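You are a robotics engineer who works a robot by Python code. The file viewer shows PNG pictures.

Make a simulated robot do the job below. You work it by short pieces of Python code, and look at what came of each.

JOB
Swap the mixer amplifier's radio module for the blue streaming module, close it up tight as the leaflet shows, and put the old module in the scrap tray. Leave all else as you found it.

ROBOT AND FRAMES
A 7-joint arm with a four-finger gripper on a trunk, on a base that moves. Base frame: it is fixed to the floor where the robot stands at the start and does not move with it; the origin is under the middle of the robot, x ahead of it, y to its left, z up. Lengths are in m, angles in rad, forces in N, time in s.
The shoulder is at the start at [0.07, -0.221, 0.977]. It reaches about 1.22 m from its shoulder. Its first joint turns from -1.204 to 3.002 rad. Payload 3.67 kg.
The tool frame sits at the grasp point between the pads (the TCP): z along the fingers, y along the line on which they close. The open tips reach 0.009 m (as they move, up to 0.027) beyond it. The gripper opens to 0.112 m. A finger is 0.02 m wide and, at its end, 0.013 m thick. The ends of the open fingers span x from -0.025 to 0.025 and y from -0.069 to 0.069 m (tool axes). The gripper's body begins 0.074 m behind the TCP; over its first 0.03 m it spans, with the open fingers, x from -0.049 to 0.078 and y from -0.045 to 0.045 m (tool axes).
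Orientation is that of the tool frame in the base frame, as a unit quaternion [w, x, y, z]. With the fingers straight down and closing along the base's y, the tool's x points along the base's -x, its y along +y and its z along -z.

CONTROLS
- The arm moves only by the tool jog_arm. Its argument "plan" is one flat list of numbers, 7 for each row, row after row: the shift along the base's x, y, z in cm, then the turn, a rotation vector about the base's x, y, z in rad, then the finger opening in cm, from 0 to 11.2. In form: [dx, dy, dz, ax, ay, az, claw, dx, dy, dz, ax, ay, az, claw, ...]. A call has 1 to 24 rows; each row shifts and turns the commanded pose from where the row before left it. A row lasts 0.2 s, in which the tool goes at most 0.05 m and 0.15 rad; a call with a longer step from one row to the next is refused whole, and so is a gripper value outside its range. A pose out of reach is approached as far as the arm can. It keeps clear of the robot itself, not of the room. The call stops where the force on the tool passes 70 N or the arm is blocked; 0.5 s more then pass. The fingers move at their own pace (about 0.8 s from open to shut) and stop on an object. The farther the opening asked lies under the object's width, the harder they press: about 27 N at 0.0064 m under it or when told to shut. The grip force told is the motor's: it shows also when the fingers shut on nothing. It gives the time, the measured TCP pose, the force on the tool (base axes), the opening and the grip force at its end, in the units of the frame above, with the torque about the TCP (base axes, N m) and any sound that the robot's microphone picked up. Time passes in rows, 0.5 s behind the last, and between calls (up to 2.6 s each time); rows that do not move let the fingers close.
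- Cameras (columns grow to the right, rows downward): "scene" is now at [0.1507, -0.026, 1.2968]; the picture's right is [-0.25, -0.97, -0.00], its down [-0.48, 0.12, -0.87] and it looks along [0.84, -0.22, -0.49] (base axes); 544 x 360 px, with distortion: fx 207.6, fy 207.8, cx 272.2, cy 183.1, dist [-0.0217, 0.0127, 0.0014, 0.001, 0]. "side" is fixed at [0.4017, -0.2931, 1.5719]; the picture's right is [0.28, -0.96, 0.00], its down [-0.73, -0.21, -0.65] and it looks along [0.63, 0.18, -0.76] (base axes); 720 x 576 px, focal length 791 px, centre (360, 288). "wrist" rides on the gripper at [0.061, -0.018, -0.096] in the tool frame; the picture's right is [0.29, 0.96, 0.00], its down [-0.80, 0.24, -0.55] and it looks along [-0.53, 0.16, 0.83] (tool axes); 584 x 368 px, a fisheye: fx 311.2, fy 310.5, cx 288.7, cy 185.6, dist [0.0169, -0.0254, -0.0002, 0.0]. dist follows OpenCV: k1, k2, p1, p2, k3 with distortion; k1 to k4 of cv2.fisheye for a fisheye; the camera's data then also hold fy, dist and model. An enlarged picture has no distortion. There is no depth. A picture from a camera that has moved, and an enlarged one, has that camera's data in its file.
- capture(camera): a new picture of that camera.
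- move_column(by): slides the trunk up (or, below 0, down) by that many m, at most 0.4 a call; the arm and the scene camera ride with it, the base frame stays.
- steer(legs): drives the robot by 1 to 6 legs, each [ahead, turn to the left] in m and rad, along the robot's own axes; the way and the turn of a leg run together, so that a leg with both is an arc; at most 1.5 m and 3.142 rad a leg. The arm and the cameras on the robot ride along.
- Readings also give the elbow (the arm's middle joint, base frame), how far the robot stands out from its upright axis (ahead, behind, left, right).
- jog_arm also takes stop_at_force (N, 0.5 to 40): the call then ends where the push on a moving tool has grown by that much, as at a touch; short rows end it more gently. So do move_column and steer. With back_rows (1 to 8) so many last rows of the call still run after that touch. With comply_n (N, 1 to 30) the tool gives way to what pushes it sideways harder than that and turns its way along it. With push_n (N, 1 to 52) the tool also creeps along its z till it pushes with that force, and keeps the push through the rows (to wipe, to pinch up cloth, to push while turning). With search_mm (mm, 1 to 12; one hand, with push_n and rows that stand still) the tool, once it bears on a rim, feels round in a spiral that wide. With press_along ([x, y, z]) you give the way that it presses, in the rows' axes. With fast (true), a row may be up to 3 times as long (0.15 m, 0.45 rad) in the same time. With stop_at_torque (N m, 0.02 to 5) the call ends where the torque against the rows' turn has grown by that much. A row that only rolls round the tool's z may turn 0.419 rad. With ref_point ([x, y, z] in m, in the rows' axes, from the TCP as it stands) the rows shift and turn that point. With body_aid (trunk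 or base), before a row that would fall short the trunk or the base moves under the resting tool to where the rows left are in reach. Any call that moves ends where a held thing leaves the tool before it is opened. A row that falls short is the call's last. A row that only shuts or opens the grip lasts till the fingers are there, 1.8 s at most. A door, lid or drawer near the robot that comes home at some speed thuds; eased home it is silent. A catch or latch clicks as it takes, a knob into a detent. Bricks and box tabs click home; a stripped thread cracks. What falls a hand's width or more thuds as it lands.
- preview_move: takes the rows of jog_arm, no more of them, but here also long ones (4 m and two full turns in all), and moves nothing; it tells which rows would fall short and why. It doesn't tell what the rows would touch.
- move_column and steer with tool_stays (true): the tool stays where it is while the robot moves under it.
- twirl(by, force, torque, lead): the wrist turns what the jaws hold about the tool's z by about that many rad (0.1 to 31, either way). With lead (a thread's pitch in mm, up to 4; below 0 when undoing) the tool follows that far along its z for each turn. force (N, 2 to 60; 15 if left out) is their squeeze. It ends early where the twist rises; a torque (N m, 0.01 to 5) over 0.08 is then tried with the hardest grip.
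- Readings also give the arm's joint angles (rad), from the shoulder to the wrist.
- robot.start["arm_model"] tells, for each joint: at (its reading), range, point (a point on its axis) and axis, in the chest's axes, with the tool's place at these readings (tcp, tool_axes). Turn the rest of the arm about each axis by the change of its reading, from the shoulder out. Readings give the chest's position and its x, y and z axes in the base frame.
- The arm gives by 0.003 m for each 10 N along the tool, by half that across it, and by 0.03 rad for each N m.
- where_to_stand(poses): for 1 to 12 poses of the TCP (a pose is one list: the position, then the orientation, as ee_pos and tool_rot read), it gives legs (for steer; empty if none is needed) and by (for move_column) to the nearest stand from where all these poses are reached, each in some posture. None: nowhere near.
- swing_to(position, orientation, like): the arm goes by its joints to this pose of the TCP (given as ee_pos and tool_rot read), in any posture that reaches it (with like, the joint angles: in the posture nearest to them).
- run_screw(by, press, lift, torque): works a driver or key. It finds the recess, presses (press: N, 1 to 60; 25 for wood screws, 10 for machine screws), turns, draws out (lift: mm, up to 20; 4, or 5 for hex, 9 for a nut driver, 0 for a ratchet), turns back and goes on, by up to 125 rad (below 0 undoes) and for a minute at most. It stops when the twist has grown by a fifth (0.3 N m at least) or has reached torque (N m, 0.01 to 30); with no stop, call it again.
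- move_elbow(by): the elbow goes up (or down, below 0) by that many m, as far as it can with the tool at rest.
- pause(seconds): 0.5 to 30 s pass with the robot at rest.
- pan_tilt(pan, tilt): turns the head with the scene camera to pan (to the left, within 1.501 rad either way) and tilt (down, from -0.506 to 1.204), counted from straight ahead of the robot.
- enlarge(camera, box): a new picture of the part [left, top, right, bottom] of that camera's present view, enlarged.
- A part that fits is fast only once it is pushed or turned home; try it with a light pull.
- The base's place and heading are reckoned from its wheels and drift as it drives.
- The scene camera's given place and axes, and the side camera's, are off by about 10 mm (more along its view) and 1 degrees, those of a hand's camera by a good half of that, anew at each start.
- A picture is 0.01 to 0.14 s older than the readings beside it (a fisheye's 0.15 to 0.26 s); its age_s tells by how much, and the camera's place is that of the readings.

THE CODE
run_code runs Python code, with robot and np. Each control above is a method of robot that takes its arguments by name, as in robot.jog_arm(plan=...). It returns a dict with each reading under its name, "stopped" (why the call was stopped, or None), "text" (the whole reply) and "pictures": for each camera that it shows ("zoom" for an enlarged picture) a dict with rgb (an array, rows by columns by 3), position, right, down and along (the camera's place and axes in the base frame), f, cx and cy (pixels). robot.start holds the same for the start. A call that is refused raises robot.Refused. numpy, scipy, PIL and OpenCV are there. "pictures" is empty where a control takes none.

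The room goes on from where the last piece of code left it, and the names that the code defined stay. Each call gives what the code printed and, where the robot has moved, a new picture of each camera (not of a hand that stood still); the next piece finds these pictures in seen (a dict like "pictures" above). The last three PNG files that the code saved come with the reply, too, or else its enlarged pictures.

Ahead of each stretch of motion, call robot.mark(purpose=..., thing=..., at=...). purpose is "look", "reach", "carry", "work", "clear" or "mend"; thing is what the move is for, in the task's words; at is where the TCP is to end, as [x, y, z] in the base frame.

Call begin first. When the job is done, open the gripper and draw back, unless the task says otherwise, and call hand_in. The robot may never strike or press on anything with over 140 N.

Request:
begin()

```text
The code runs in /workdir/runs/start0.
clock: 0.0
ee_pos: [0.6345, -0.0099, 0.9852]
tool_rot: [0.0, 0.001, 1.0, 0.0]
wrist_force: [0.6, 0.0, 0.2]
torque: [-0.01, -0.01, -0.01]
opening: 0.112
grasp_force: 0.1
joint angles: [2.82, -0.035, 0.401, 1.888, -0.115, -0.946, 0.459]
elbow: [0.2666, -0.1927, 1.4588]
trunk travel left (down, up): [-0.425, 0.415]
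robot x, y, heading: [-0.0013, -0.0002, -0.001]
stands out: [0.703, 0.28, 0.3, 0.3]
chest position: [0.0008, -0.0004, 0.9772]
chest axes: [[1.0, 0.0, -0.0001], [0.0, 1.0, 0.0002], [0.0001, -0.0002, 1.0]]
head pan, tilt: [-0.251, 0.517]
at 0 s; pictures: scene, wrist, side
```

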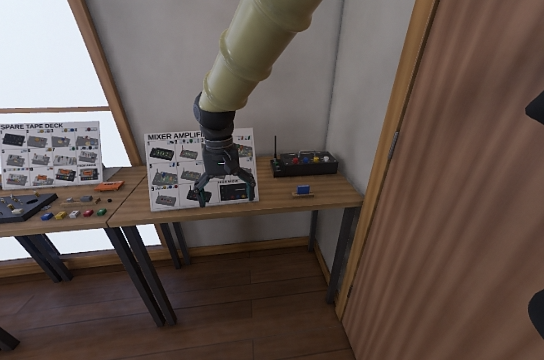

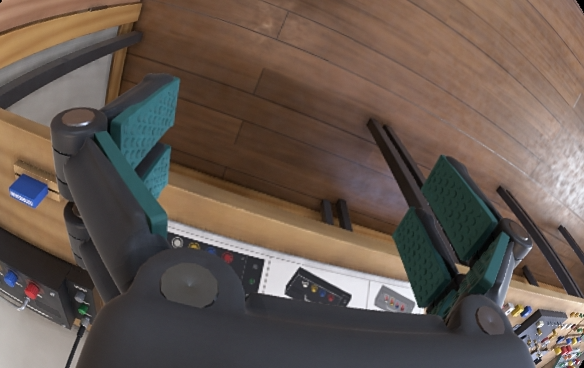

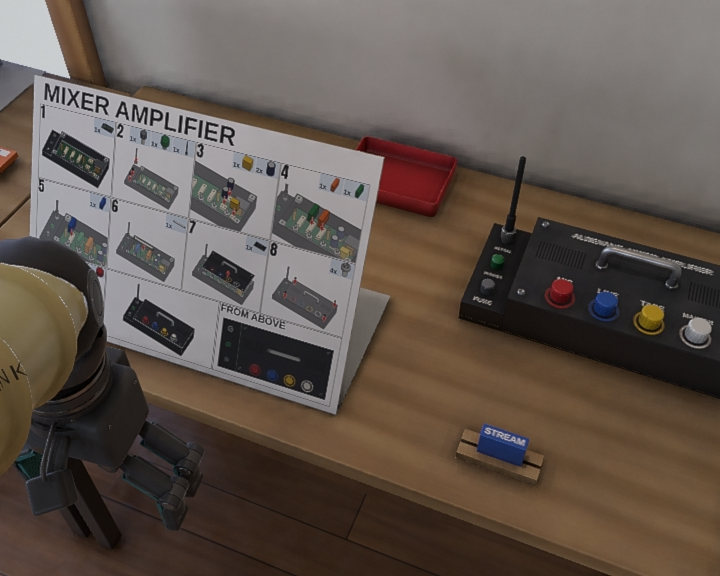

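```python
from PIL import Image
import cv2, json
def save(p,name,scale=1):
    im=Image.fromarray(p['rgb'])
    if scale!=1: im=im.resize((int(im.width*scale),int(im.height*scale)),Image.LANCZOS)
    im.save(name)
def zoom(cam,box,name=None):
    r=robot.enlarge(camera=cam,box=box)
    p=r['pictures']['zoom']
    if name: save(p,name)
    return p
p=zoom('side',[20,70,220,260],'a.png')
print({k:v for k,v in p.items() if k!='rgb'},p['rgb'].shape)
zoom('side',[190,120,390,310],'b.png')
zoom('side',[90,250,370,420],'c.png')
print({k:(v if k!='pictures' else None) for k,v in robot.start.items()})
```

```text
{'position': array([ 0.4017, -0.2931,  1.5719]), 'right': array([ 0.283 , -0.9591,  0.    ]), 'down': array([-0.7269, -0.2145, -0.6524]), 'along': array([ 0.6257,  0.1846, -0.7579]), 'f': 2398.8, 'cx': 1087.6, 'cy': 660.9, 'age_s': 0.069} (576, 720, 3)
{'stopped': None, 'text': 'clock: 0.0\nee_pos: [0.6345, -0.0099, 0.9852]\ntool_rot: [0.0, 0.001, 1.0, 0.0]\nwrist_force: [0.6, 0.0, 0.2]\ntorque: [-0.01, -0.01, -0.01]\nopening: 0.112\ngrasp_force: 0.1\njoint angles: [2.82, -0.035, 0.401, 1.888, -0.115, -0.946, 0.459]\nelbow: [0.2666, -0.1927, 1.4588]\ntrunk travel left (down, up): [-0.425, 0.415]\nrobot x, y, heading: [-0.0013, -0.0002, -0.001]\nstands out: [0.703, 0.28, 0.3, 0.3]\nchest position: [0.0008, -0.0004, 0.9772]\nchest axes: [[1.0, 0.0, -0.0001], [0.0, 1.0, 0.0002], [0.0001, -0.0002, 1.0]]\nhead pan, tilt: [-0.251, 0.517]', 'clock': 0.0, 'ee_pos': [0.6345, -0.0099, 0.9852], 'tool_rot': [0.0, 0.001, 1.0, 0.0], 'wrist_force': [0.6, 0.0, 0.2], 'torque': [-0.01, -0.01, -0.01], 'opening': 0.112, 'grasp_force': 0.1, 'joint angles': [2.82, -0.035, 0.401, 1.888, -0.115, -0.946, 0.459], 'elbow': [0.2666, -0.1927, 1.4588], 'trunk travel left (down, up)': [-0.425, 0.415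], 'robot x, y, heading': [-0.0013, -0.0002, -0.001], 'stands out': [0.703, 0.28, 0.3, 0.3], 'chest position': [0.0008, -0.0004, 0.9772], 'chest axes': [[1.0, 0.0, -0.0001], [0.0, 1.0, 0.0002], [0.0001, -0.0002, 1.0]], 'head pan, tilt': [-0.251, 0.517], 'pictures': None, 'arm_model': {'at': [2.8208, -0.03456, 0.40177, 1.88897, -0.11484, -0.94632, 0.45955], 'range': [[-1.15192, 2.96706], [-0.40143, 2.56563], [-2.56563, 2.56563], [0.03491, 2.51327], [-2.86234, 2.86234], [-2.00713, 2.00713], [-3.00197, 3.00197]], 'point': [[0.0699, -0.136, 0.0001], [0.0699, -0.2213, 0.0001], [0.119, -0.2159, 0.1481], [0.2654, -0.1889, 0.4823], [0.398, -0.1279, 0.422], [0.6353, -0.0103, 0.2312], [0.6353, -0.0103, 0.1762]], 'axis': [[0.0, -1.0, 0.0002], [0.9491, -0.0001, -0.3151], [0.3149, 0.0348, 0.9485], [-0.3811, 0.9198, 0.0928], [0.7271, 0.3602, -0.5845], [0.444, -0.896, 0.0001], [0.0002, 0.0, -1.0]], 'slides': [False, False, False, False, False, False, False], 'tcp': [0.6353, -0.0103, 0.0097], 'tool_axes': [[-1.0, -0.0005, -0.0002], [-0.0005, 1.0, 0.0], [0.0002, 0.0, -1.0]]}}
at 0 s; pictures: a.png, b.png, c.png
```

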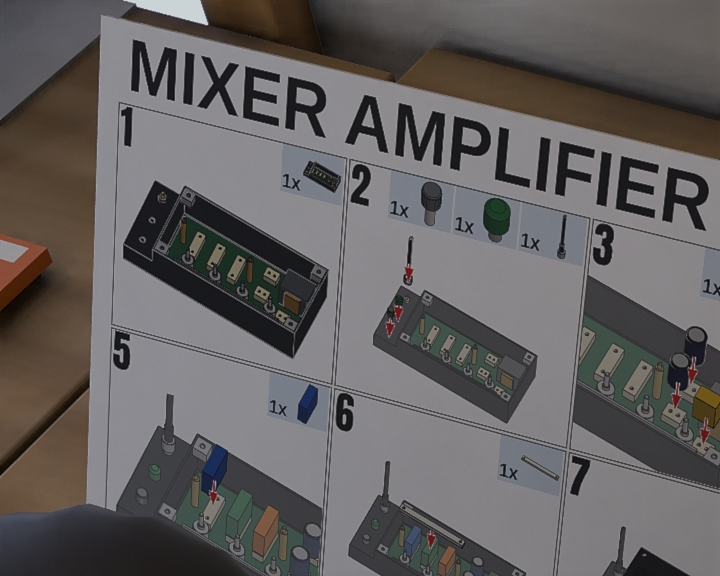

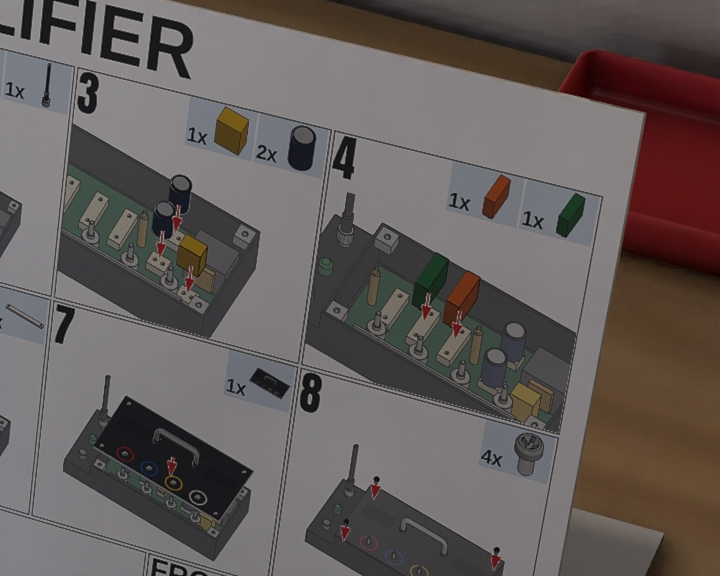

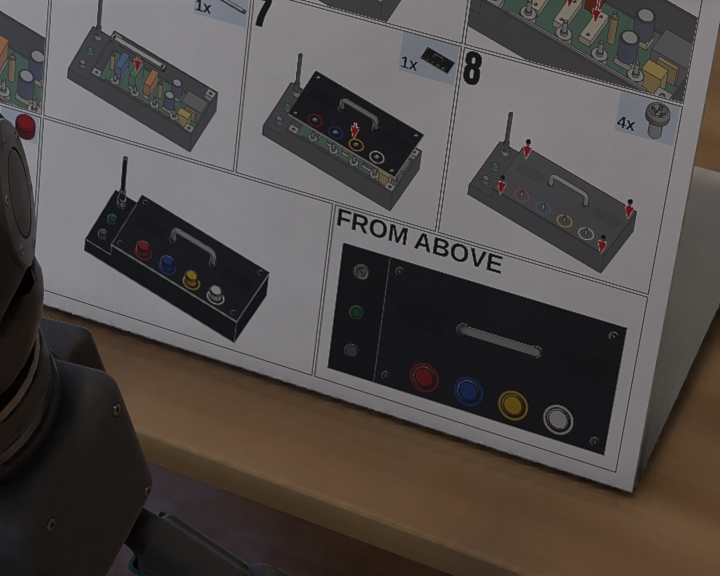

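```python
zoom('side',[450,150,720,400],'a.png')
zoom('scene',[255,125,365,215],'b.png')
zoom('scene',[0,110,150,240],'c.png')
```

```text
at 0 s; pictures: a.png, b.png, c.png
```

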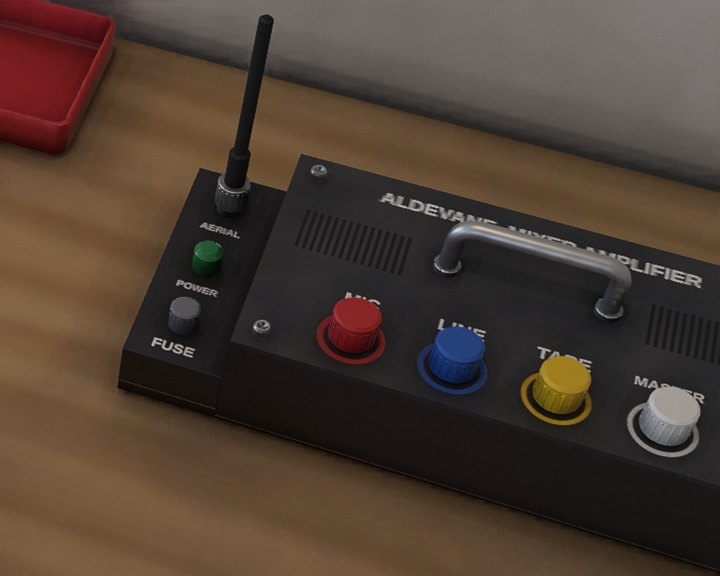

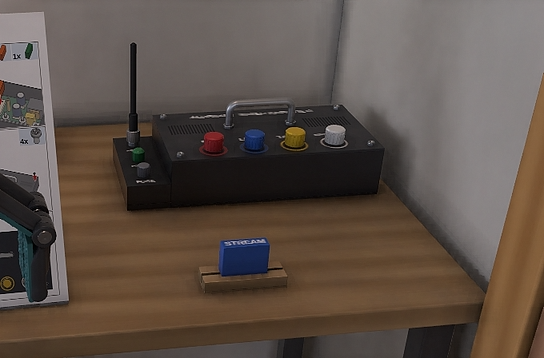

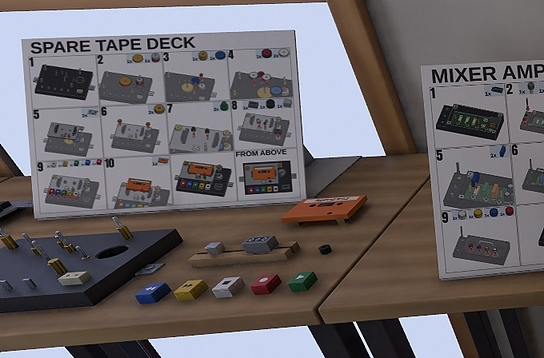

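```python
zoom('side',[25,175,125,275],'a.png')
zoom('side',[100,195,200,295],'b.png')
zoom('side',[555,210,720,330],'c.png')
```

```text
at 0 s; pictures: a.png, b.png, c.png
```

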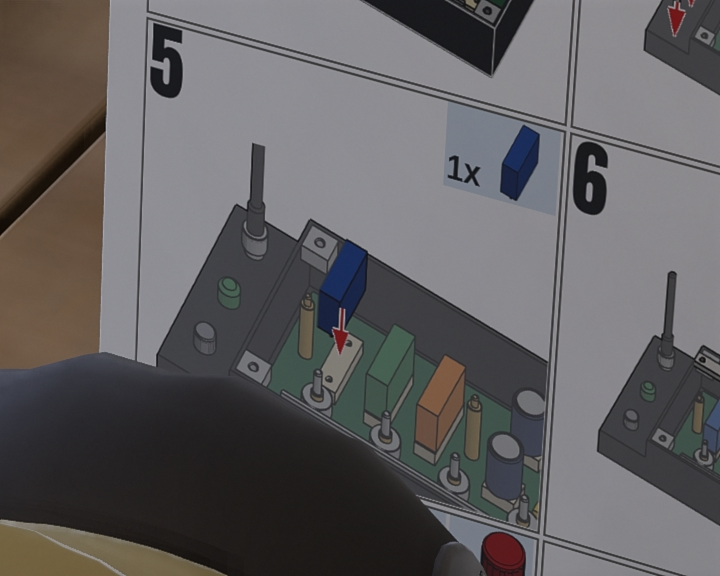

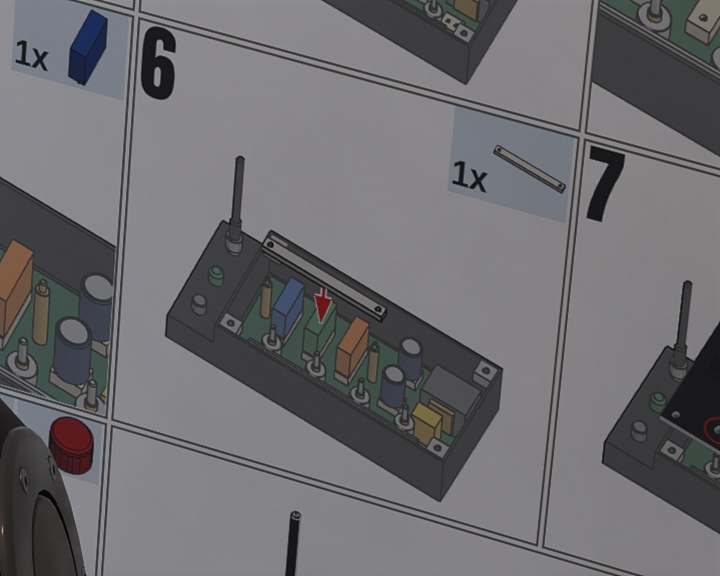

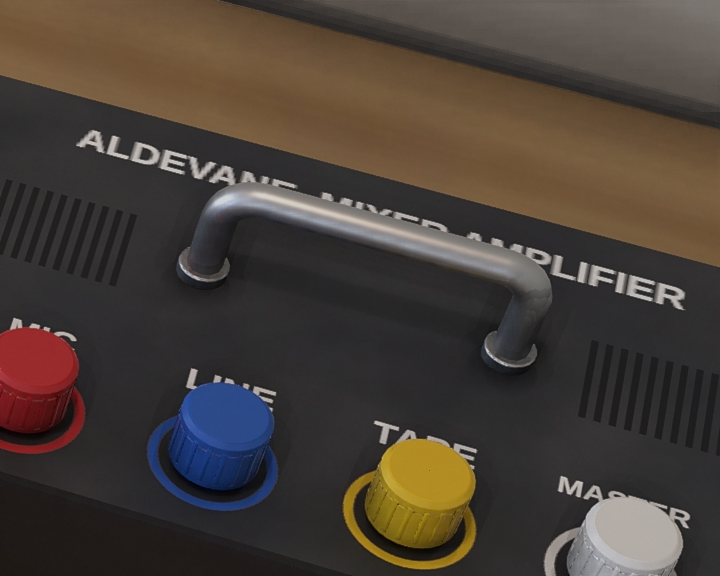

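```python
zoom('scene',[135,120,275,220],'a.png')
zoom('wrist',[480,280,584,368],'b.png')
zoom('side',[330,100,520,260],'c.png')
```

```text
at 0 s; pictures: a.png, b.png, c.png
```

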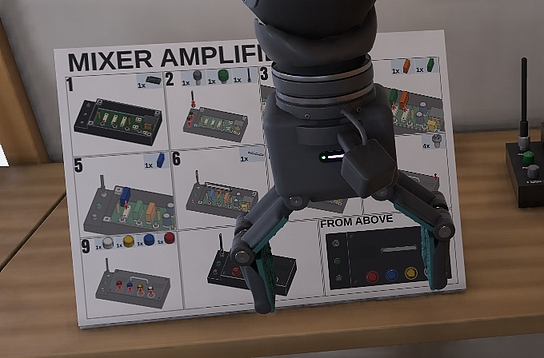

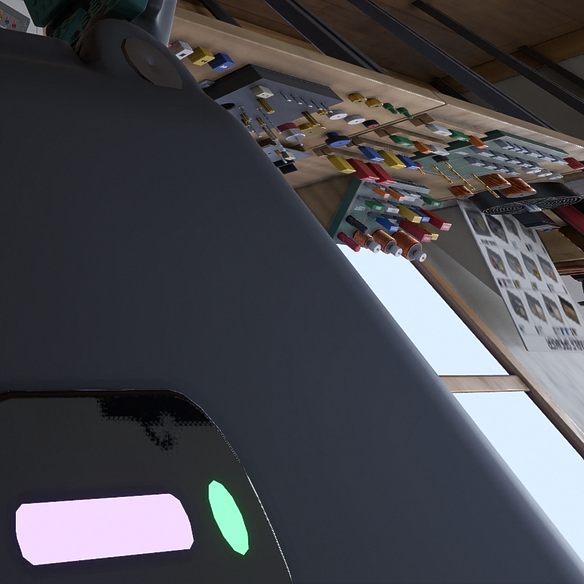

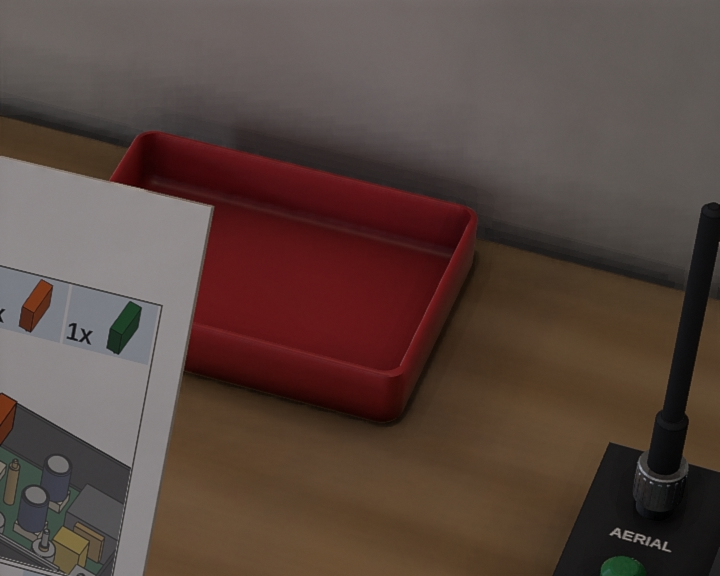

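```python
robot.mark(purpose='look',thing='screwdriver',at=[0.6345,-0.0099,0.9852])
r=robot.pan_tilt(pan=0.95,tilt=0.45)
print(r['text'])
print({k:v for k,v in r['pictures'].get('scene',{}).items() if k!='rgb'})
```

```text
clock: 1.8
ee_pos: [0.6345, -0.0099, 0.9852]
tool_rot: [0.0, 0.001, 1.0, 0.0]
wrist_force: [-0.5, 0.1, 0.8]
torque: [0.01, -0.04, 0.0]
opening: 0.112
grasp_force: 0.0
joint angles: [2.82, -0.035, 0.401, 1.888, -0.115, -0.946, 0.459]
elbow: [0.2666, -0.1927, 1.4588]
trunk travel left (down, up): [-0.425, 0.415]
robot x, y, heading: [-0.0013, -0.0002, -0.001]
stands out: [0.703, 0.28, 0.3, 0.3]
chest position: [0.0008, -0.0004, 0.9772]
chest axes: [[1.0, 0.0, -0.0001], [0.0, 1.0, 0.0002], [0.0001, -0.0002, 1.0]]
head pan, tilt: [0.949, 0.449]
{}
at 2 s; pictures: scene, wrist, side
```

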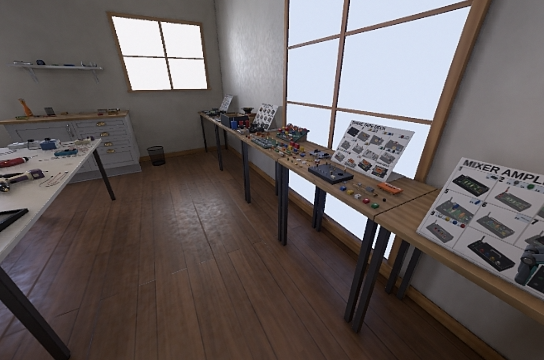

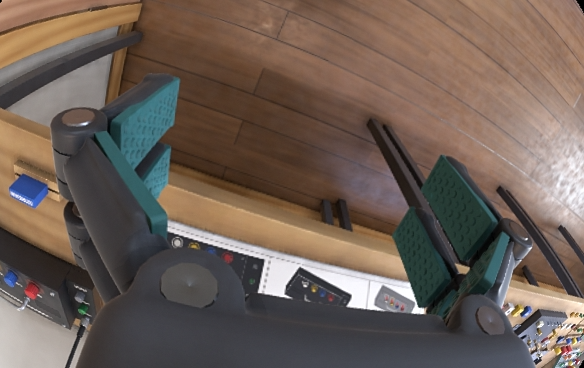

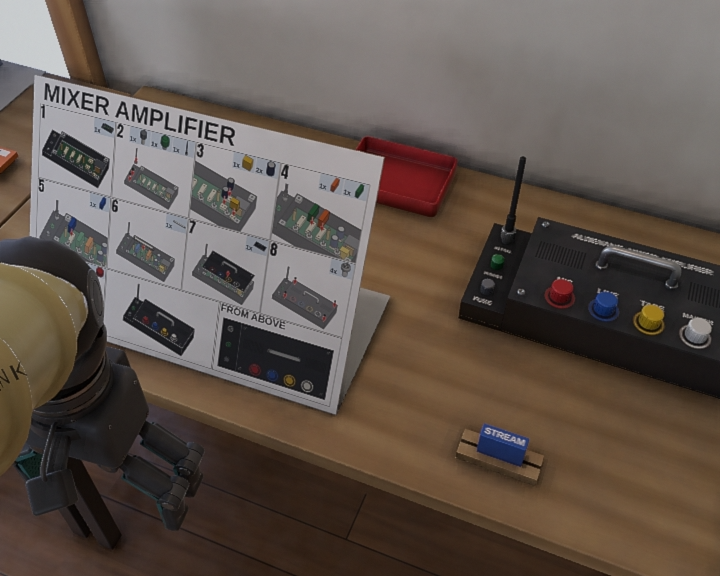

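```python
zoom('scene',[0,120,120,230],'a.png')
zoom('scene',[280,125,420,220],'b.png')
zoom('scene',[190,85,320,170],'c.png')
```

```text
at 2 s; pictures: a.png, b.png, c.png
```

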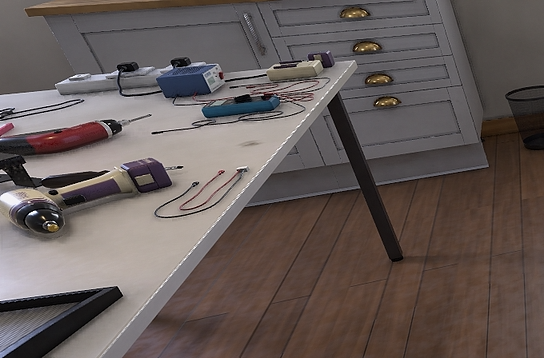

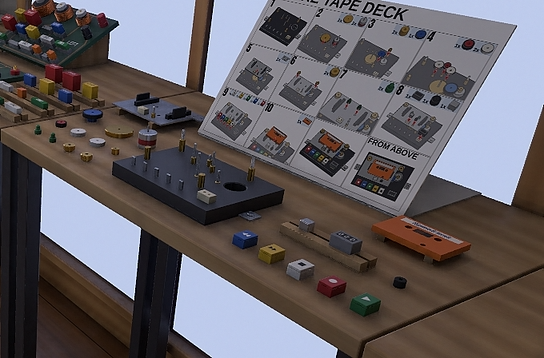

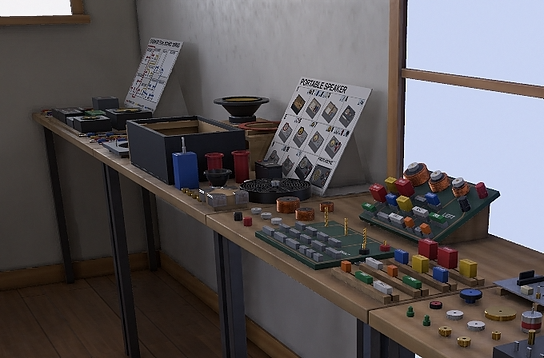

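```python
zoom('side',[315,245,365,290],'a.png')
zoom('side',[495,270,555,318],'b.png')
zoom('side',[515,200,575,248],'c.png')
```

```text
at 2 s; pictures: a.png, b.png, c.png
```

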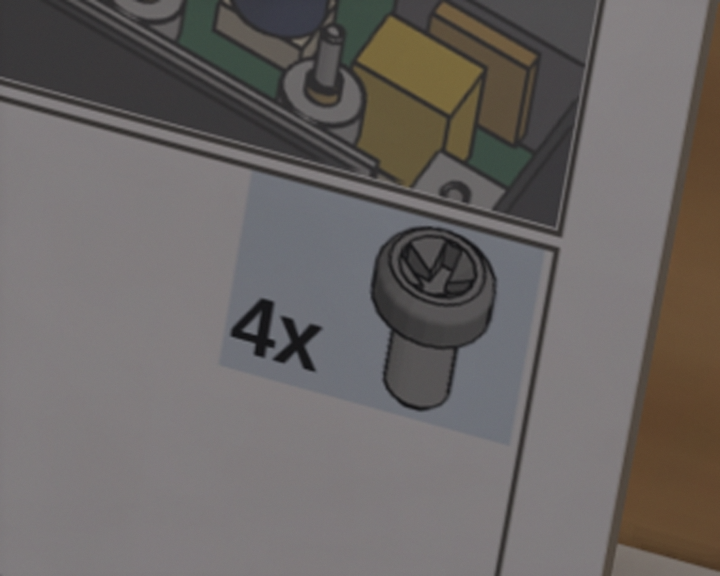

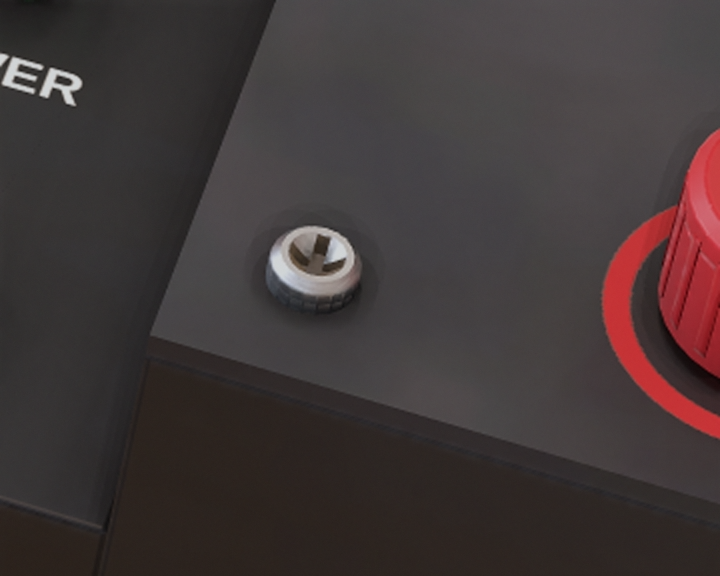

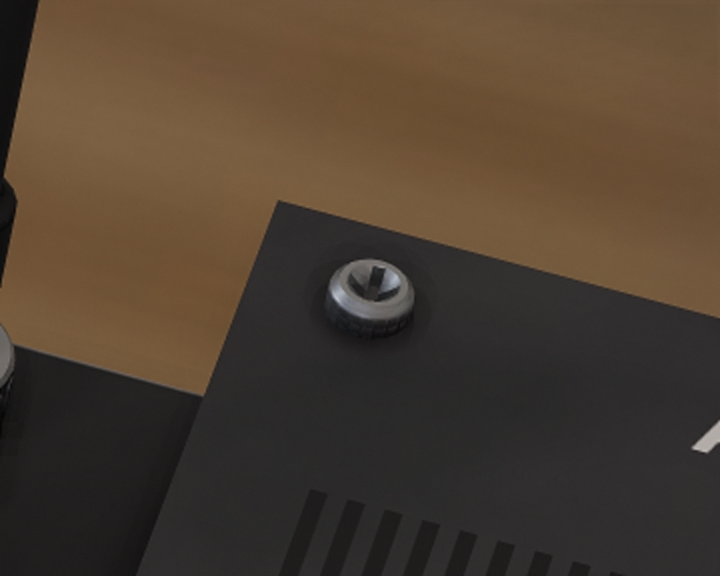

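```python
def ray(p,u,v):
    x=(u-p['cx'])/p['f']; y=(v-p['cy'])/p.get('fy',p['f'])
    if 'dist' in p and p['dist'] is not None:
        K=np.array([[p['f'],0,p['cx']],[0,p.get('fy',p['f']),p['cy']],[0,0,1.]])
        d=np.array(p['dist'],float)
        pt=np.array([[[u,v]]],float)
        if 'fish' in str(p.get('model','')):
            x,y=cv2.fisheye.undistortPoints(pt,K,d[:4])[0,0]
        else:
            x,y=cv2.undistortPoints(pt,K,d)[0,0]
    d=x*np.array(p['right'])+y*np.array(p['down'])+np.array(p['along'])
    return np.array(p['position'],float),d/np.linalg.norm(d)
def onz(p,u,v,z):
    o,d=ray(p,u,v); return o+d*(z-o[2])/d[2]
def tri(*rs):
    A=np.zeros((3,3));b=np.zeros(3)
    for o,d in rs:
        M=np.eye(3)-np.outer(d,d);A+=M;b+=M@o
    x=np.linalg.solve(A,b)
    return x,[float(np.linalg.norm((np.eye(3)-np.outer(d,d))@(x-o))) for o,d in rs]
def proj(p,X):
    X=np.array(X,float)-np.array(p['position'])
    c=np.array([X@np.array(p['right']),X@np.array(p['down']),X@np.array(p['along'])])
    if 'dist' in p and p['dist'] is not None:
        K=np.array([[p['f'],0,p['cx']],[0,p.get('fy',p['f']),p['cy']],[0,0,1.]])
        d=np.array(p['dist'],float)
        if 'fish' in str(p.get('model','')):
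            return cv2.fisheye.projectPoints(c.reshape(1,1,3),np.zeros(3),np.zeros(3),K,d[:4])[0].ravel()
        return cv2.projectPoints(c.reshape(1,1,3),np.zeros(3),np.zeros(3),K,d)[0].ravel()
    return np.array([p['cx']+p['f']*c[0]/c[2],p['cy']+p['f']*c[1]/c[2]])
np.set_printoptions(precision=4,suppress=True,linewidth=160)
S0=robot.start['pictures']
for k in S0: print(k,{a:b for a,b in S0[k].items() if a!='rgb'})
sc,sd=S0['scene'],S0['side']
for n,a,b in [('aerial top',(274.5,136),(523,157)),('red knob',(294.5,157),(562,287)),('white',(327.5,157.5),(697,327)),('stream',(303.5,186.5),(505,435)),('leaflet BR',(258.5,201),(336,414)),('leaflet TR',(253,127.5),(384,157)),('leaflet TL',(143.5,133),(34,75)),('amp FL bottom',(275,178),(459,318))]:
    print(n,tri(ray(sc,*a),ray(sd,*b)))
```

```text
scene {'position': array([ 0.1507, -0.026 ,  1.2968]), 'right': array([-0.2487, -0.9686, -0.0001]), 'down': array([-0.478 ,  0.1229, -0.8697]), 'along': array([ 0.8424, -0.2163, -0.4935]), 'f': 207.6, 'cx': 272.2, 'cy': 183.1, 'fy': 207.8, 'dist': array([-0.0217,  0.0127,  0.0014,  0.001 ,  0.    ]), 'model': 'radial', 'age_s': 0.028}
wrist {'position': array([ 0.575 , -0.0284,  1.0828]), 'right': array([-0.2881,  0.9575, -0.0014]), 'down': array([0.7972, 0.2407, 0.5536]), 'along': array([ 0.5305,  0.1584, -0.8328]), 'f': 311.2, 'cx': 288.7, 'cy': 185.6, 'fy': 310.5, 'dist': array([ 0.0169, -0.0254, -0.0002,  0.    ]), 'model': 'fisheye', 'age_s': 0.206}
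side {'position': array([ 0.4017, -0.2931,  1.5719]), 'right': array([ 0.283 , -0.9591,  0.    ]), 'down': array([-0.7269, -0.2145, -0.6524]), 'along': array([ 0.6257,  0.1846, -0.7579]), 'f': 791.3, 'cx': 360.0, 'cy': 288.0, 'age_s': 0.069}
aerial top (array([ 1.1013, -0.2773,  1.0029]), [0.00478792464604661, 0.004787924646046679])
red knob (array([ 0.9929, -0.3462,  0.929 ]), [0.00281888870859193, 0.0028188887085920443])
white (array([ 0.9732, -0.4941,  0.9239]), [0.013066636594175776, 0.013066636594175724])
stream (array([ 0.8286, -0.3241,  0.8704]), [0.008159145085628362, 0.00815914508562834])
leaflet BR (array([ 0.8337, -0.141 ,  0.8248]), [0.00394611555699145, 0.003946115556991631])
leaflet TR (array([ 0.9626, -0.1535,  1.0863]), [0.0032603713866178764, 0.0032603713866178863])
leaflet TL (array([0.9959, 0.2457, 1.0822]), [0.0018743735569239333, 0.0018743735569235255])
amp FL bottom (array([ 0.9897, -0.2472,  0.837 ]), [0.00872437083063253, 0.008724370830632516])
at 2 s; pictures: none, as the robot has not moved
```

```python
robot.mark(purpose='look',thing='screwdriver',at=[0.6345,-0.0099,0.9852])
r=robot.pan_tilt(pan=1.5,tilt=0.40)
zoom('scene',[0,110,170,260],'a.png')
zoom('scene',[110,110,280,230],'b.png')
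zoom('scene',[150,40,320,160],'c.png')
```

```text
at 3 s; pictures: scene, wrist, side, a.png, b.png, c.png
```

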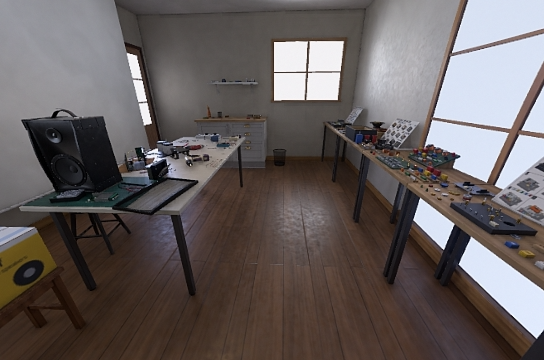

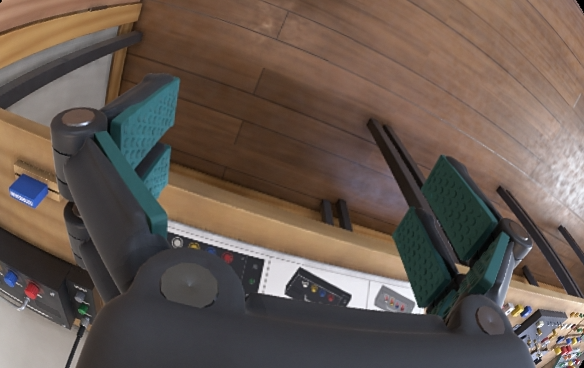

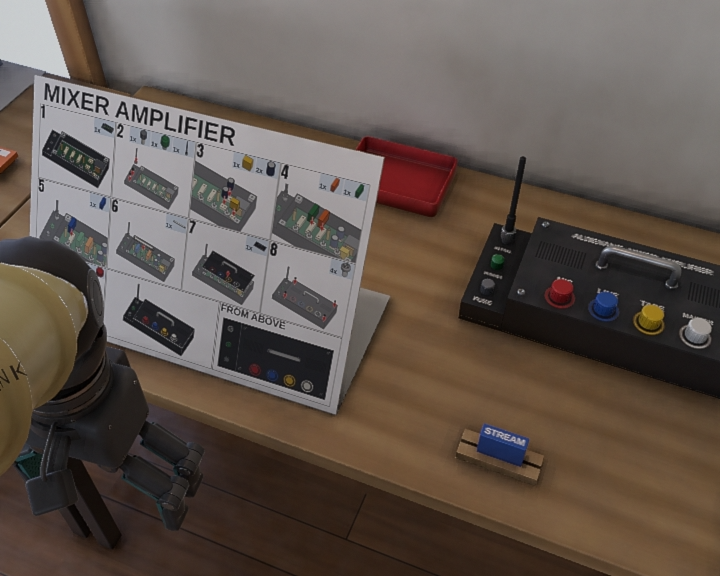

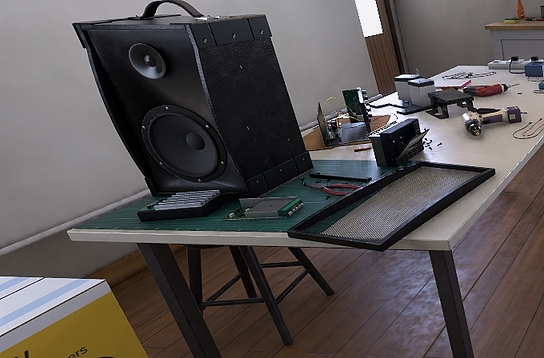

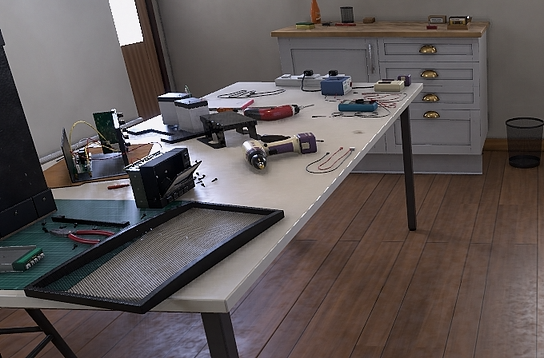

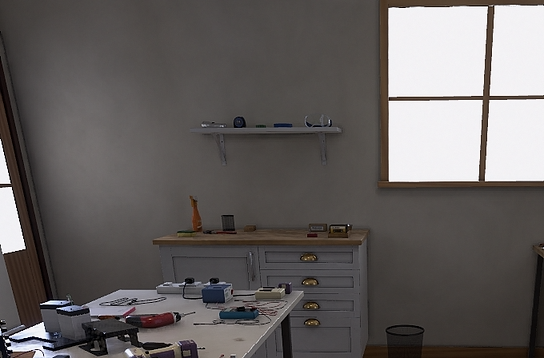

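```python
for n,a in [('door bottom',(345,330)),('door bottom2',(357,358)),('corner',(318,247)),('leg FR',(330,303)),('leg FL',(172,324)),('skirt',(200,254))]:
    print(n,onz(sc,*a,0))
for n,a in [('table FR',(364,199)),('table FL',(108,222)),('table BL',(146,165)),('table BR',(338,158))]:
    print(n,onz(sc,*a,0.83))
for n,a in [('front edge',(160,398)),('front edge',(660,573)),('back edge',(470,165)),('back edge',(715,232)),('BL',(143,87)),('tray FR',(436,217)),('tray BR',(456,172)),('leaf base BR',(389,295)),('leaf base FR',(336,414)),('holder',(455,458)),('holder',(538,485)),('amp FL',(459,318)),('amp front',(719,392))]:
    print(n,onz(sd,*a,0.83))
q=[0,0,1,0]
print(robot.where_to_stand(poses=[[1.12,-0.56,0.95]+q,[1.2,-0.1,0.9]+q,[0.83,-0.33,0.86]+q,[1.0,-0.3,1.15]+q])['text'])
```

```text
door bottom [ 0.6354 -0.5746  0.    ]
door bottom2 [ 0.5055 -0.5637  0.    ]
corner [ 1.2416 -0.6944  0.    ]
leg FR [ 0.7959 -0.5666  0.    ]
leg FL [0.911  0.3791 0.    ]
skirt [1.4058 0.2433 0.    ]
table FR [ 0.7305 -0.5563  0.83  ]
table FL [0.8266 0.387  0.83  ]
table BL [1.3128 0.3849 0.83  ]
table BR [ 1.1386 -0.6739  0.83  ]
front edge [0.7979 0.0542 0.83  ]
front edge [ 0.7538 -0.4846  0.83  ]
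back edge [ 1.281  -0.1975  0.83  ]
back edge [ 1.2399 -0.5334  0.83  ]
BL [1.3197 0.3359 0.83  ]
tray FR [ 1.1635 -0.1746  0.83  ]
tray BR [ 1.2605 -0.1814  0.83  ]
leaf base BR [ 1.0134 -0.1498  0.83  ]
leaf base FR [ 0.8333 -0.1385  0.83  ]
holder [ 0.8177 -0.2738  0.83  ]
holder [ 0.8115 -0.3613  0.83  ]
amp FL [ 1.0023 -0.2396  0.83  ]
amp front [ 0.9808 -0.5382  0.83  ]
legs: [[0.375, 0.0]]
by: 0.0
at 3 s; pictures: scene, wrist, side
```

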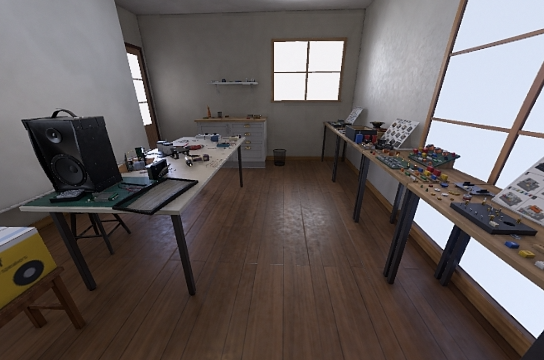

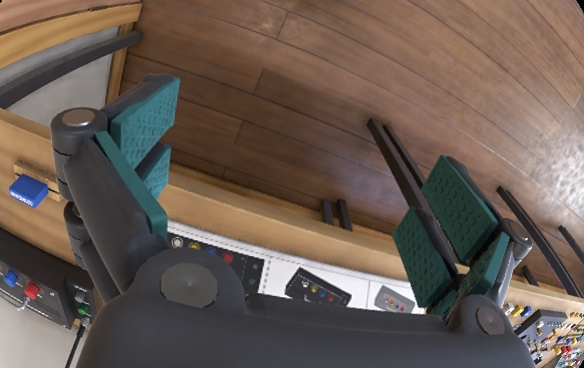

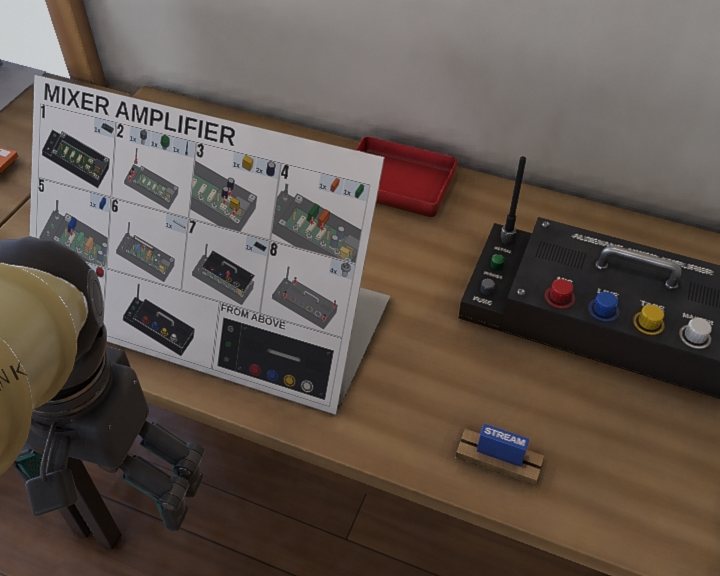

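```python
robot.mark(purpose='reach',thing='mixer amplifier',at=[1.02,-0.01,1.235])
r=robot.pan_tilt(pan=-0.3,tilt=0.8)
r=robot.move_column(by=0.25); print(r['ee_pos'],r['stopped'])
P1=robot.capture(camera='scene')['pictures']['scene']
Z1=zoom('scene',[230,70,370,165],'a.png')
r=robot.steer(legs=[[0.39,0.0]]); print(r['text'])
```

```text
[0.6345, -0.0111, 1.2356] None
clock: 11.6
ee_pos: [1.0151, -0.0121, 1.2375]
tool_rot: [-0.001, 0.002, 1.0, 0.0]
wrist_force: [-0.1, 0.4, 0.2]
torque: [0.0, -0.02, -0.02]
opening: 0.112
grasp_force: 0.0
joint angles: [2.822, -0.035, 0.401, 1.888, -0.113, -0.948, 0.457]
elbow: [0.6437, -0.1886, 1.7058]
trunk travel left (down, up): [-0.674, 0.166]
robot x, y, heading: [0.3783, -0.0001, -0.005]
stands out: [0.701, 0.28, 0.3, 0.3]
chest position: [0.3805, 0.0001, 1.2261]
chest axes: [[1.0, -0.0037, 0.0009], [0.0037, 1.0, 0.0002], [-0.0009, -0.0002, 1.0]]
head pan, tilt: [-0.298, 0.801]
at 12 s; pictures: scene, wrist, side, a.png
```

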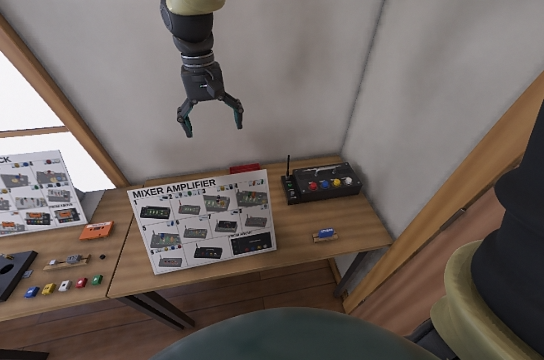

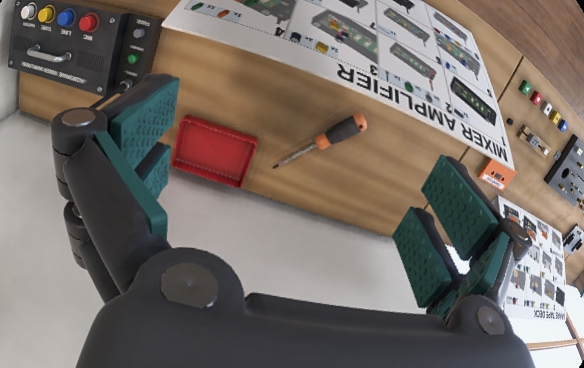

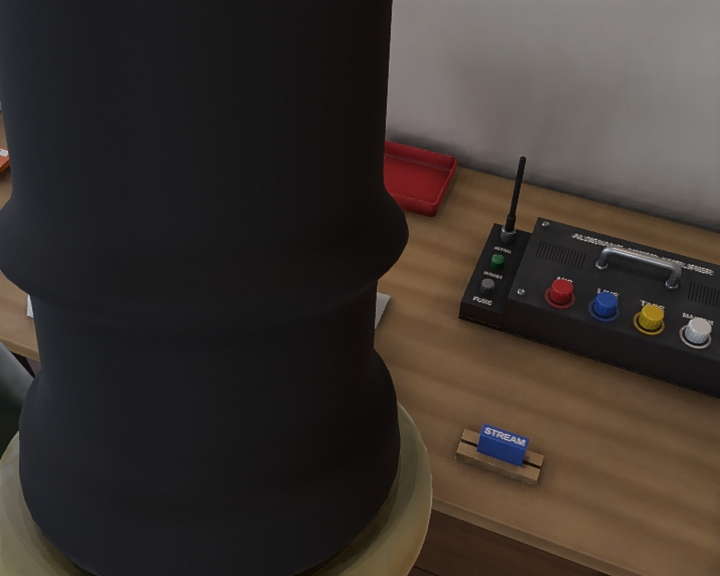

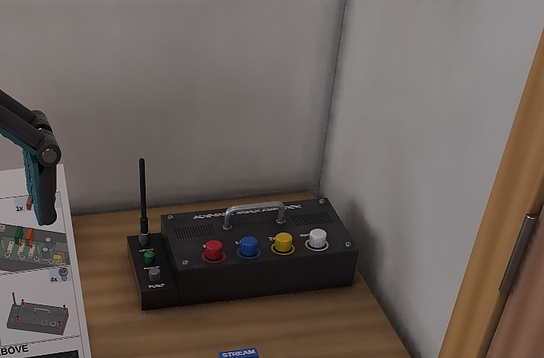

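```python
W2=robot.capture(camera='wrist')['pictures']['wrist']
C2=robot.capture(camera='scene')['pictures']['scene']
ZD=zoom('wrist',[260,90,380,190],'a.png')
ZG=zoom('scene',[160,50,270,145],'b.png')
ZA=zoom('scene',[275,145,375,215],'c.png')
for p in (ZD,ZG,ZA): print({a:b for a,b in p.items() if a!='rgb'},p['rgb'].shape)
```

```text
{'position': array([ 0.955 , -0.0296,  1.3331]), 'right': array([-0.2857,  0.9584,  0.0007]), 'down': array([0.7968, 0.2371, 0.5558]), 'along': array([ 0.5326,  0.1593, -0.8313]), 'f': 1434.9, 'cx': 136.4, 'cy': 515.9, 'age_s': 0.204} (584, 584, 3)
{'position': array([ 0.5161, -0.0266,  1.5179]), 'right': array([-0.2976, -0.9547, -0.0004]), 'down': array([-0.6844,  0.2137, -0.6971]), 'along': array([ 0.6656, -0.2072, -0.717 ]), 'f': 769.3, 'cx': 486.8, 'cy': 499.5, 'age_s': 0.026} (358, 544, 3)
{'position': array([ 0.5161, -0.0266,  1.5179]), 'right': array([-0.2976, -0.9547, -0.0004]), 'down': array([-0.6844,  0.2137, -0.6971]), 'along': array([ 0.6656, -0.2072, -0.717 ]), 'f': 1058.6, 'cx': 1.5, 'cy': 195.5, 'age_s': 0.026} (358, 544, 3)
at 12 s; pictures: a.png, b.png, c.png
```

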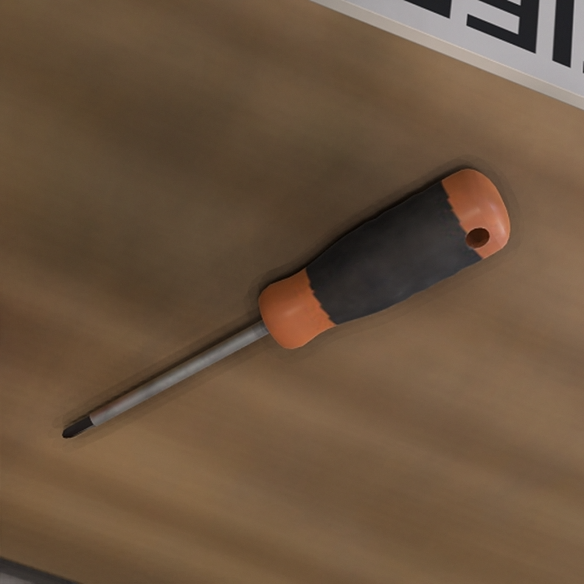

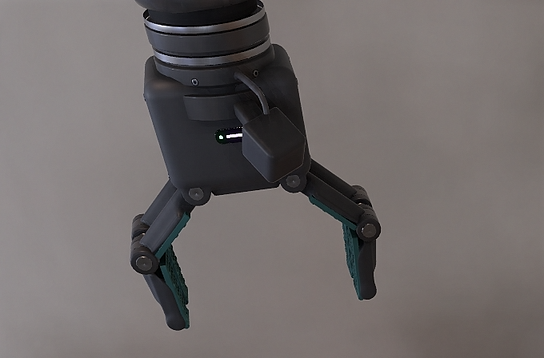

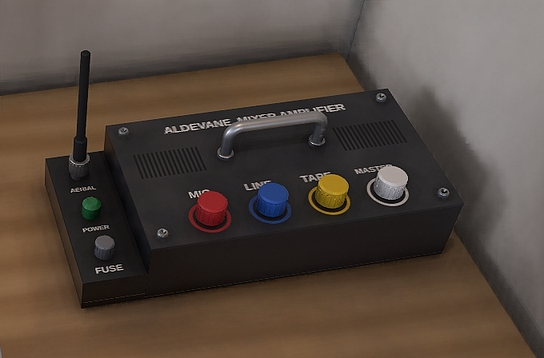

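```python
ZW=zoom('wrist',[0,0,170,110],'a.png')
ZS=zoom('side',[450,140,720,356],'b.png')
ZG2=zoom('wrist',[380,140,560,330],'c.png')
for p in (ZW,ZS): print({a:b for a,b in p.items() if a!='rgb'},p['rgb'].shape)
for n,a,z in [('tip',(63,435),0.833),('neck',(265,326),0.841),('butt',(501,198),0.846)]:
    print(n,onz(ZD,*a,z))
print(np.linalg.norm(onz(ZD,400,204,0.845)-onz(ZD,441,282,0.845)))
```

```text
{'position': array([ 0.955 , -0.0296,  1.3331]), 'right': array([-0.2857,  0.9584,  0.0007]), 'down': array([0.7968, 0.2371, 0.5558]), 'along': array([ 0.5326,  0.1593, -0.8313]), 'f': 310.1, 'cx': 664.7, 'cy': 664.7, 'age_s': 0.204} (584, 584, 3)
{'position': array([ 0.4017, -0.2931,  1.5719]), 'right': array([ 0.283 , -0.9591,  0.    ]), 'down': array([-0.7269, -0.2145, -0.6524]), 'along': array([ 0.6257,  0.1846, -0.7579]), 'f': 2110.1, 'cx': -240.0, 'cy': 394.7, 'age_s': 0.067} (576, 720, 3)
tip [1.2462 0.0266 0.833 ]
neck [1.1734 0.0867 0.841 ]
butt [1.0997 0.1492 0.846 ]
0.03530435972474067
at 12 s; pictures: a.png, b.png, c.png
```

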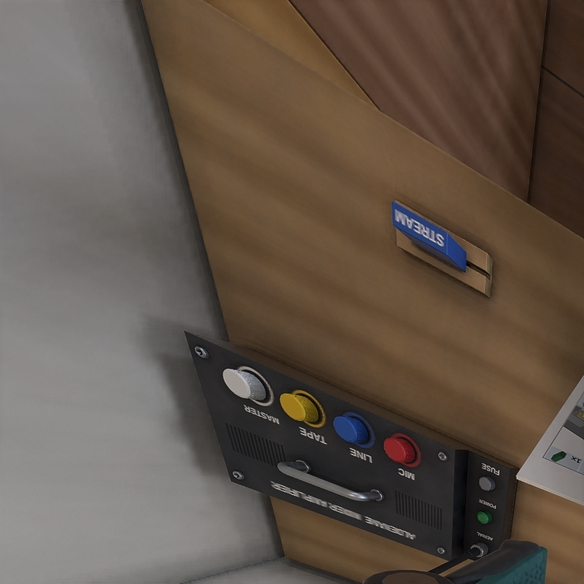

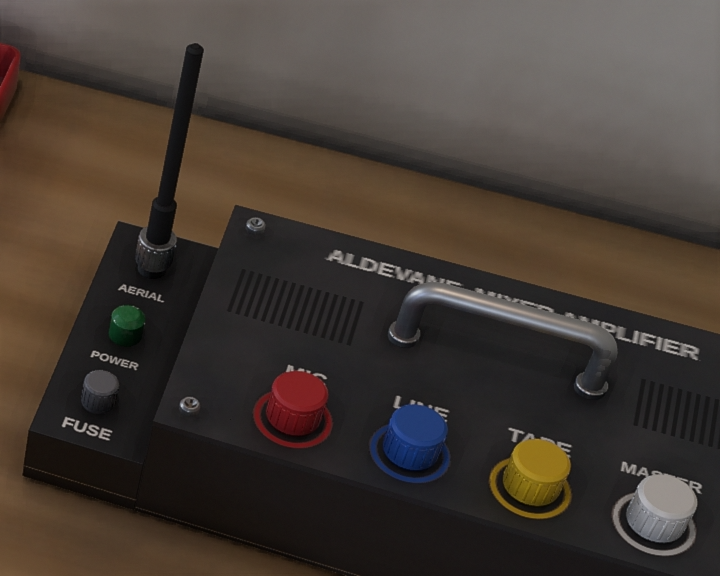

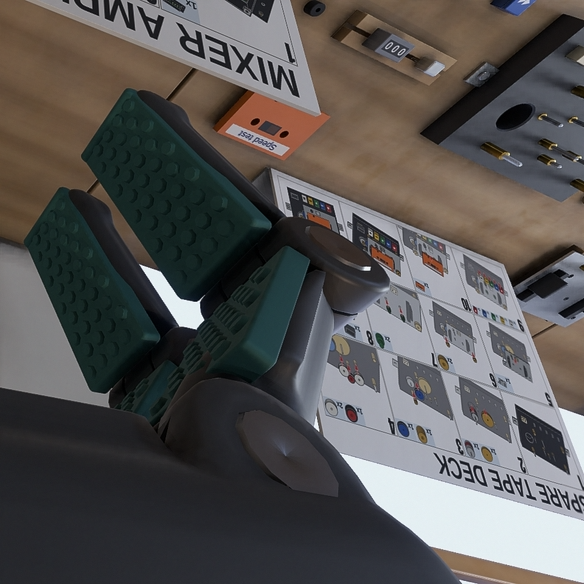

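```python
from scipy.spatial.transform import Rotation as Rot
def q2R(q): return Rot.from_quat([q[1],q[2],q[3],q[0]]).as_matrix()
def R2q(R):
    x,y,z,w=Rot.from_matrix(R).as_quat(); return [w,x,y,z]
last=r
T=np.array(r['ee_pos']);R=q2R(r['tool_rot'])
def totool(p,u,v,y,T=T,R=R):
    o,d=ray(p,u,v);o=R.T@(o-T);d=R.T@d
    return o+d*(y-o[1])/d[1]
for a in [(127,88),(82,157),(188,300),(268,228),(60,187),(23,242),(97,393),(158,345)]:
    print(a,totool(ZG2,*a,0.056))
pts={'sFL':((163,232),(189,403),(442,456)),'sBL':((124,130),(255,223),(441,551)),'red':((211,200),(300,388),(396,446)),'blue':((271,192),(418,421),(346,427)),'yel':((333,184),(541,457),(294,404)),'white':((393,176),(667,492),(236,380))}
for n,(a,b,c) in pts.items():
    print(n,tri(ray(ZA,*a),ray(ZS,*b),ray(ZW,*c)),tri(ray(ZA,*a),ray(ZW,*c)),tri(ray(ZS,*b),ray(ZW,*c)))
for n,(a,c) in {'sFR':((444,192),(200,352)),'sBR':((382,97),(237,476))}.items():
    print(n,tri(ray(ZA,*a),ray(ZW,*c)))
```

```text
(127, 88) [0.0268 0.056  0.006 ]
(82, 157) [0.009  0.056  0.0055]
(188, 300) [ 0.0108  0.056  -0.0365]
(268, 228) [ 0.0277  0.056  -0.0376]
(60, 187) [-0.0003  0.056   0.006 ]
(23, 242) [-0.0185  0.056   0.006 ]
(97, 393) [-0.0156  0.056  -0.0365]
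(158, 345) [ 0.0015  0.056  -0.0383]
sFL (array([ 1.0318, -0.3086,  0.8703]), [0.017997592143179066, 0.005439185147760899, 0.012942477016873443]) (array([ 1.0374, -0.3169,  0.86  ]), [0.015069314010365625, 0.015069314010365523]) (array([ 1.0355, -0.3018,  0.8607]), [0.0025574658881652784, 0.0025574658881652233])
sBL (array([ 1.1549, -0.3222,  0.87  ]), [0.020242350232548247, 0.007068692945964848, 0.013778709216384348]) (array([ 1.168 , -0.3347,  0.854 ]), [0.016349284761567526, 0.016349284761567634]) (array([ 1.1613, -0.3154,  0.8575]), [0.001568158991343167, 0.0015681589913432788])
red (array([ 1.0355, -0.3512,  0.8892]), [0.01797567965479327, 0.003790719710158686, 0.014454757042341681]) (array([ 1.0399, -0.3584,  0.8809]), [0.015958121606323164, 0.015958121606323126]) (array([ 1.0387, -0.345 ,  0.8794]), [0.004557159839853201, 0.004557159839853298])
blue (array([ 1.0316, -0.4029,  0.888 ]), [0.017873092865721366, 0.005148650348994499, 0.013234094622289845]) (array([ 1.0379, -0.4151,  0.875 ]), [0.014869480159516769, 0.014869480159517015]) (array([ 1.0349, -0.3965,  0.8797]), [0.0035269312590518118, 0.003526931259051761])
yel (array([ 1.025 , -0.4546,  0.8881]), [0.01917070180490452, 0.005964073515205032, 0.014052882687931409]) (array([ 1.0325, -0.4713,  0.8715]), [0.015520802666122793, 0.01552080266612281]) (array([ 1.0287, -0.4476,  0.8799]), [0.0039175179974917495, 0.003917517997491692])
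white (array([ 1.019 , -0.5059,  0.8893]), [0.019449982668605408, 0.007092725773454637, 0.013437780034436995]) (array([ 1.0277, -0.5283,  0.8691]), [0.014690281715615972, 0.014690281715615896]) (array([ 1.023 , -0.4986,  0.8819]), [0.003375260117456844, 0.0033752601174568873])
sFR (array([ 1.0143, -0.5777,  0.8481]), [0.014020172715644095, 0.014020172715644206])
sBR (array([ 1.1489, -0.6012,  0.8398]), [0.014404076289320585, 0.014404076289320326])
at 12 s; pictures: none, as the robot has not moved
```

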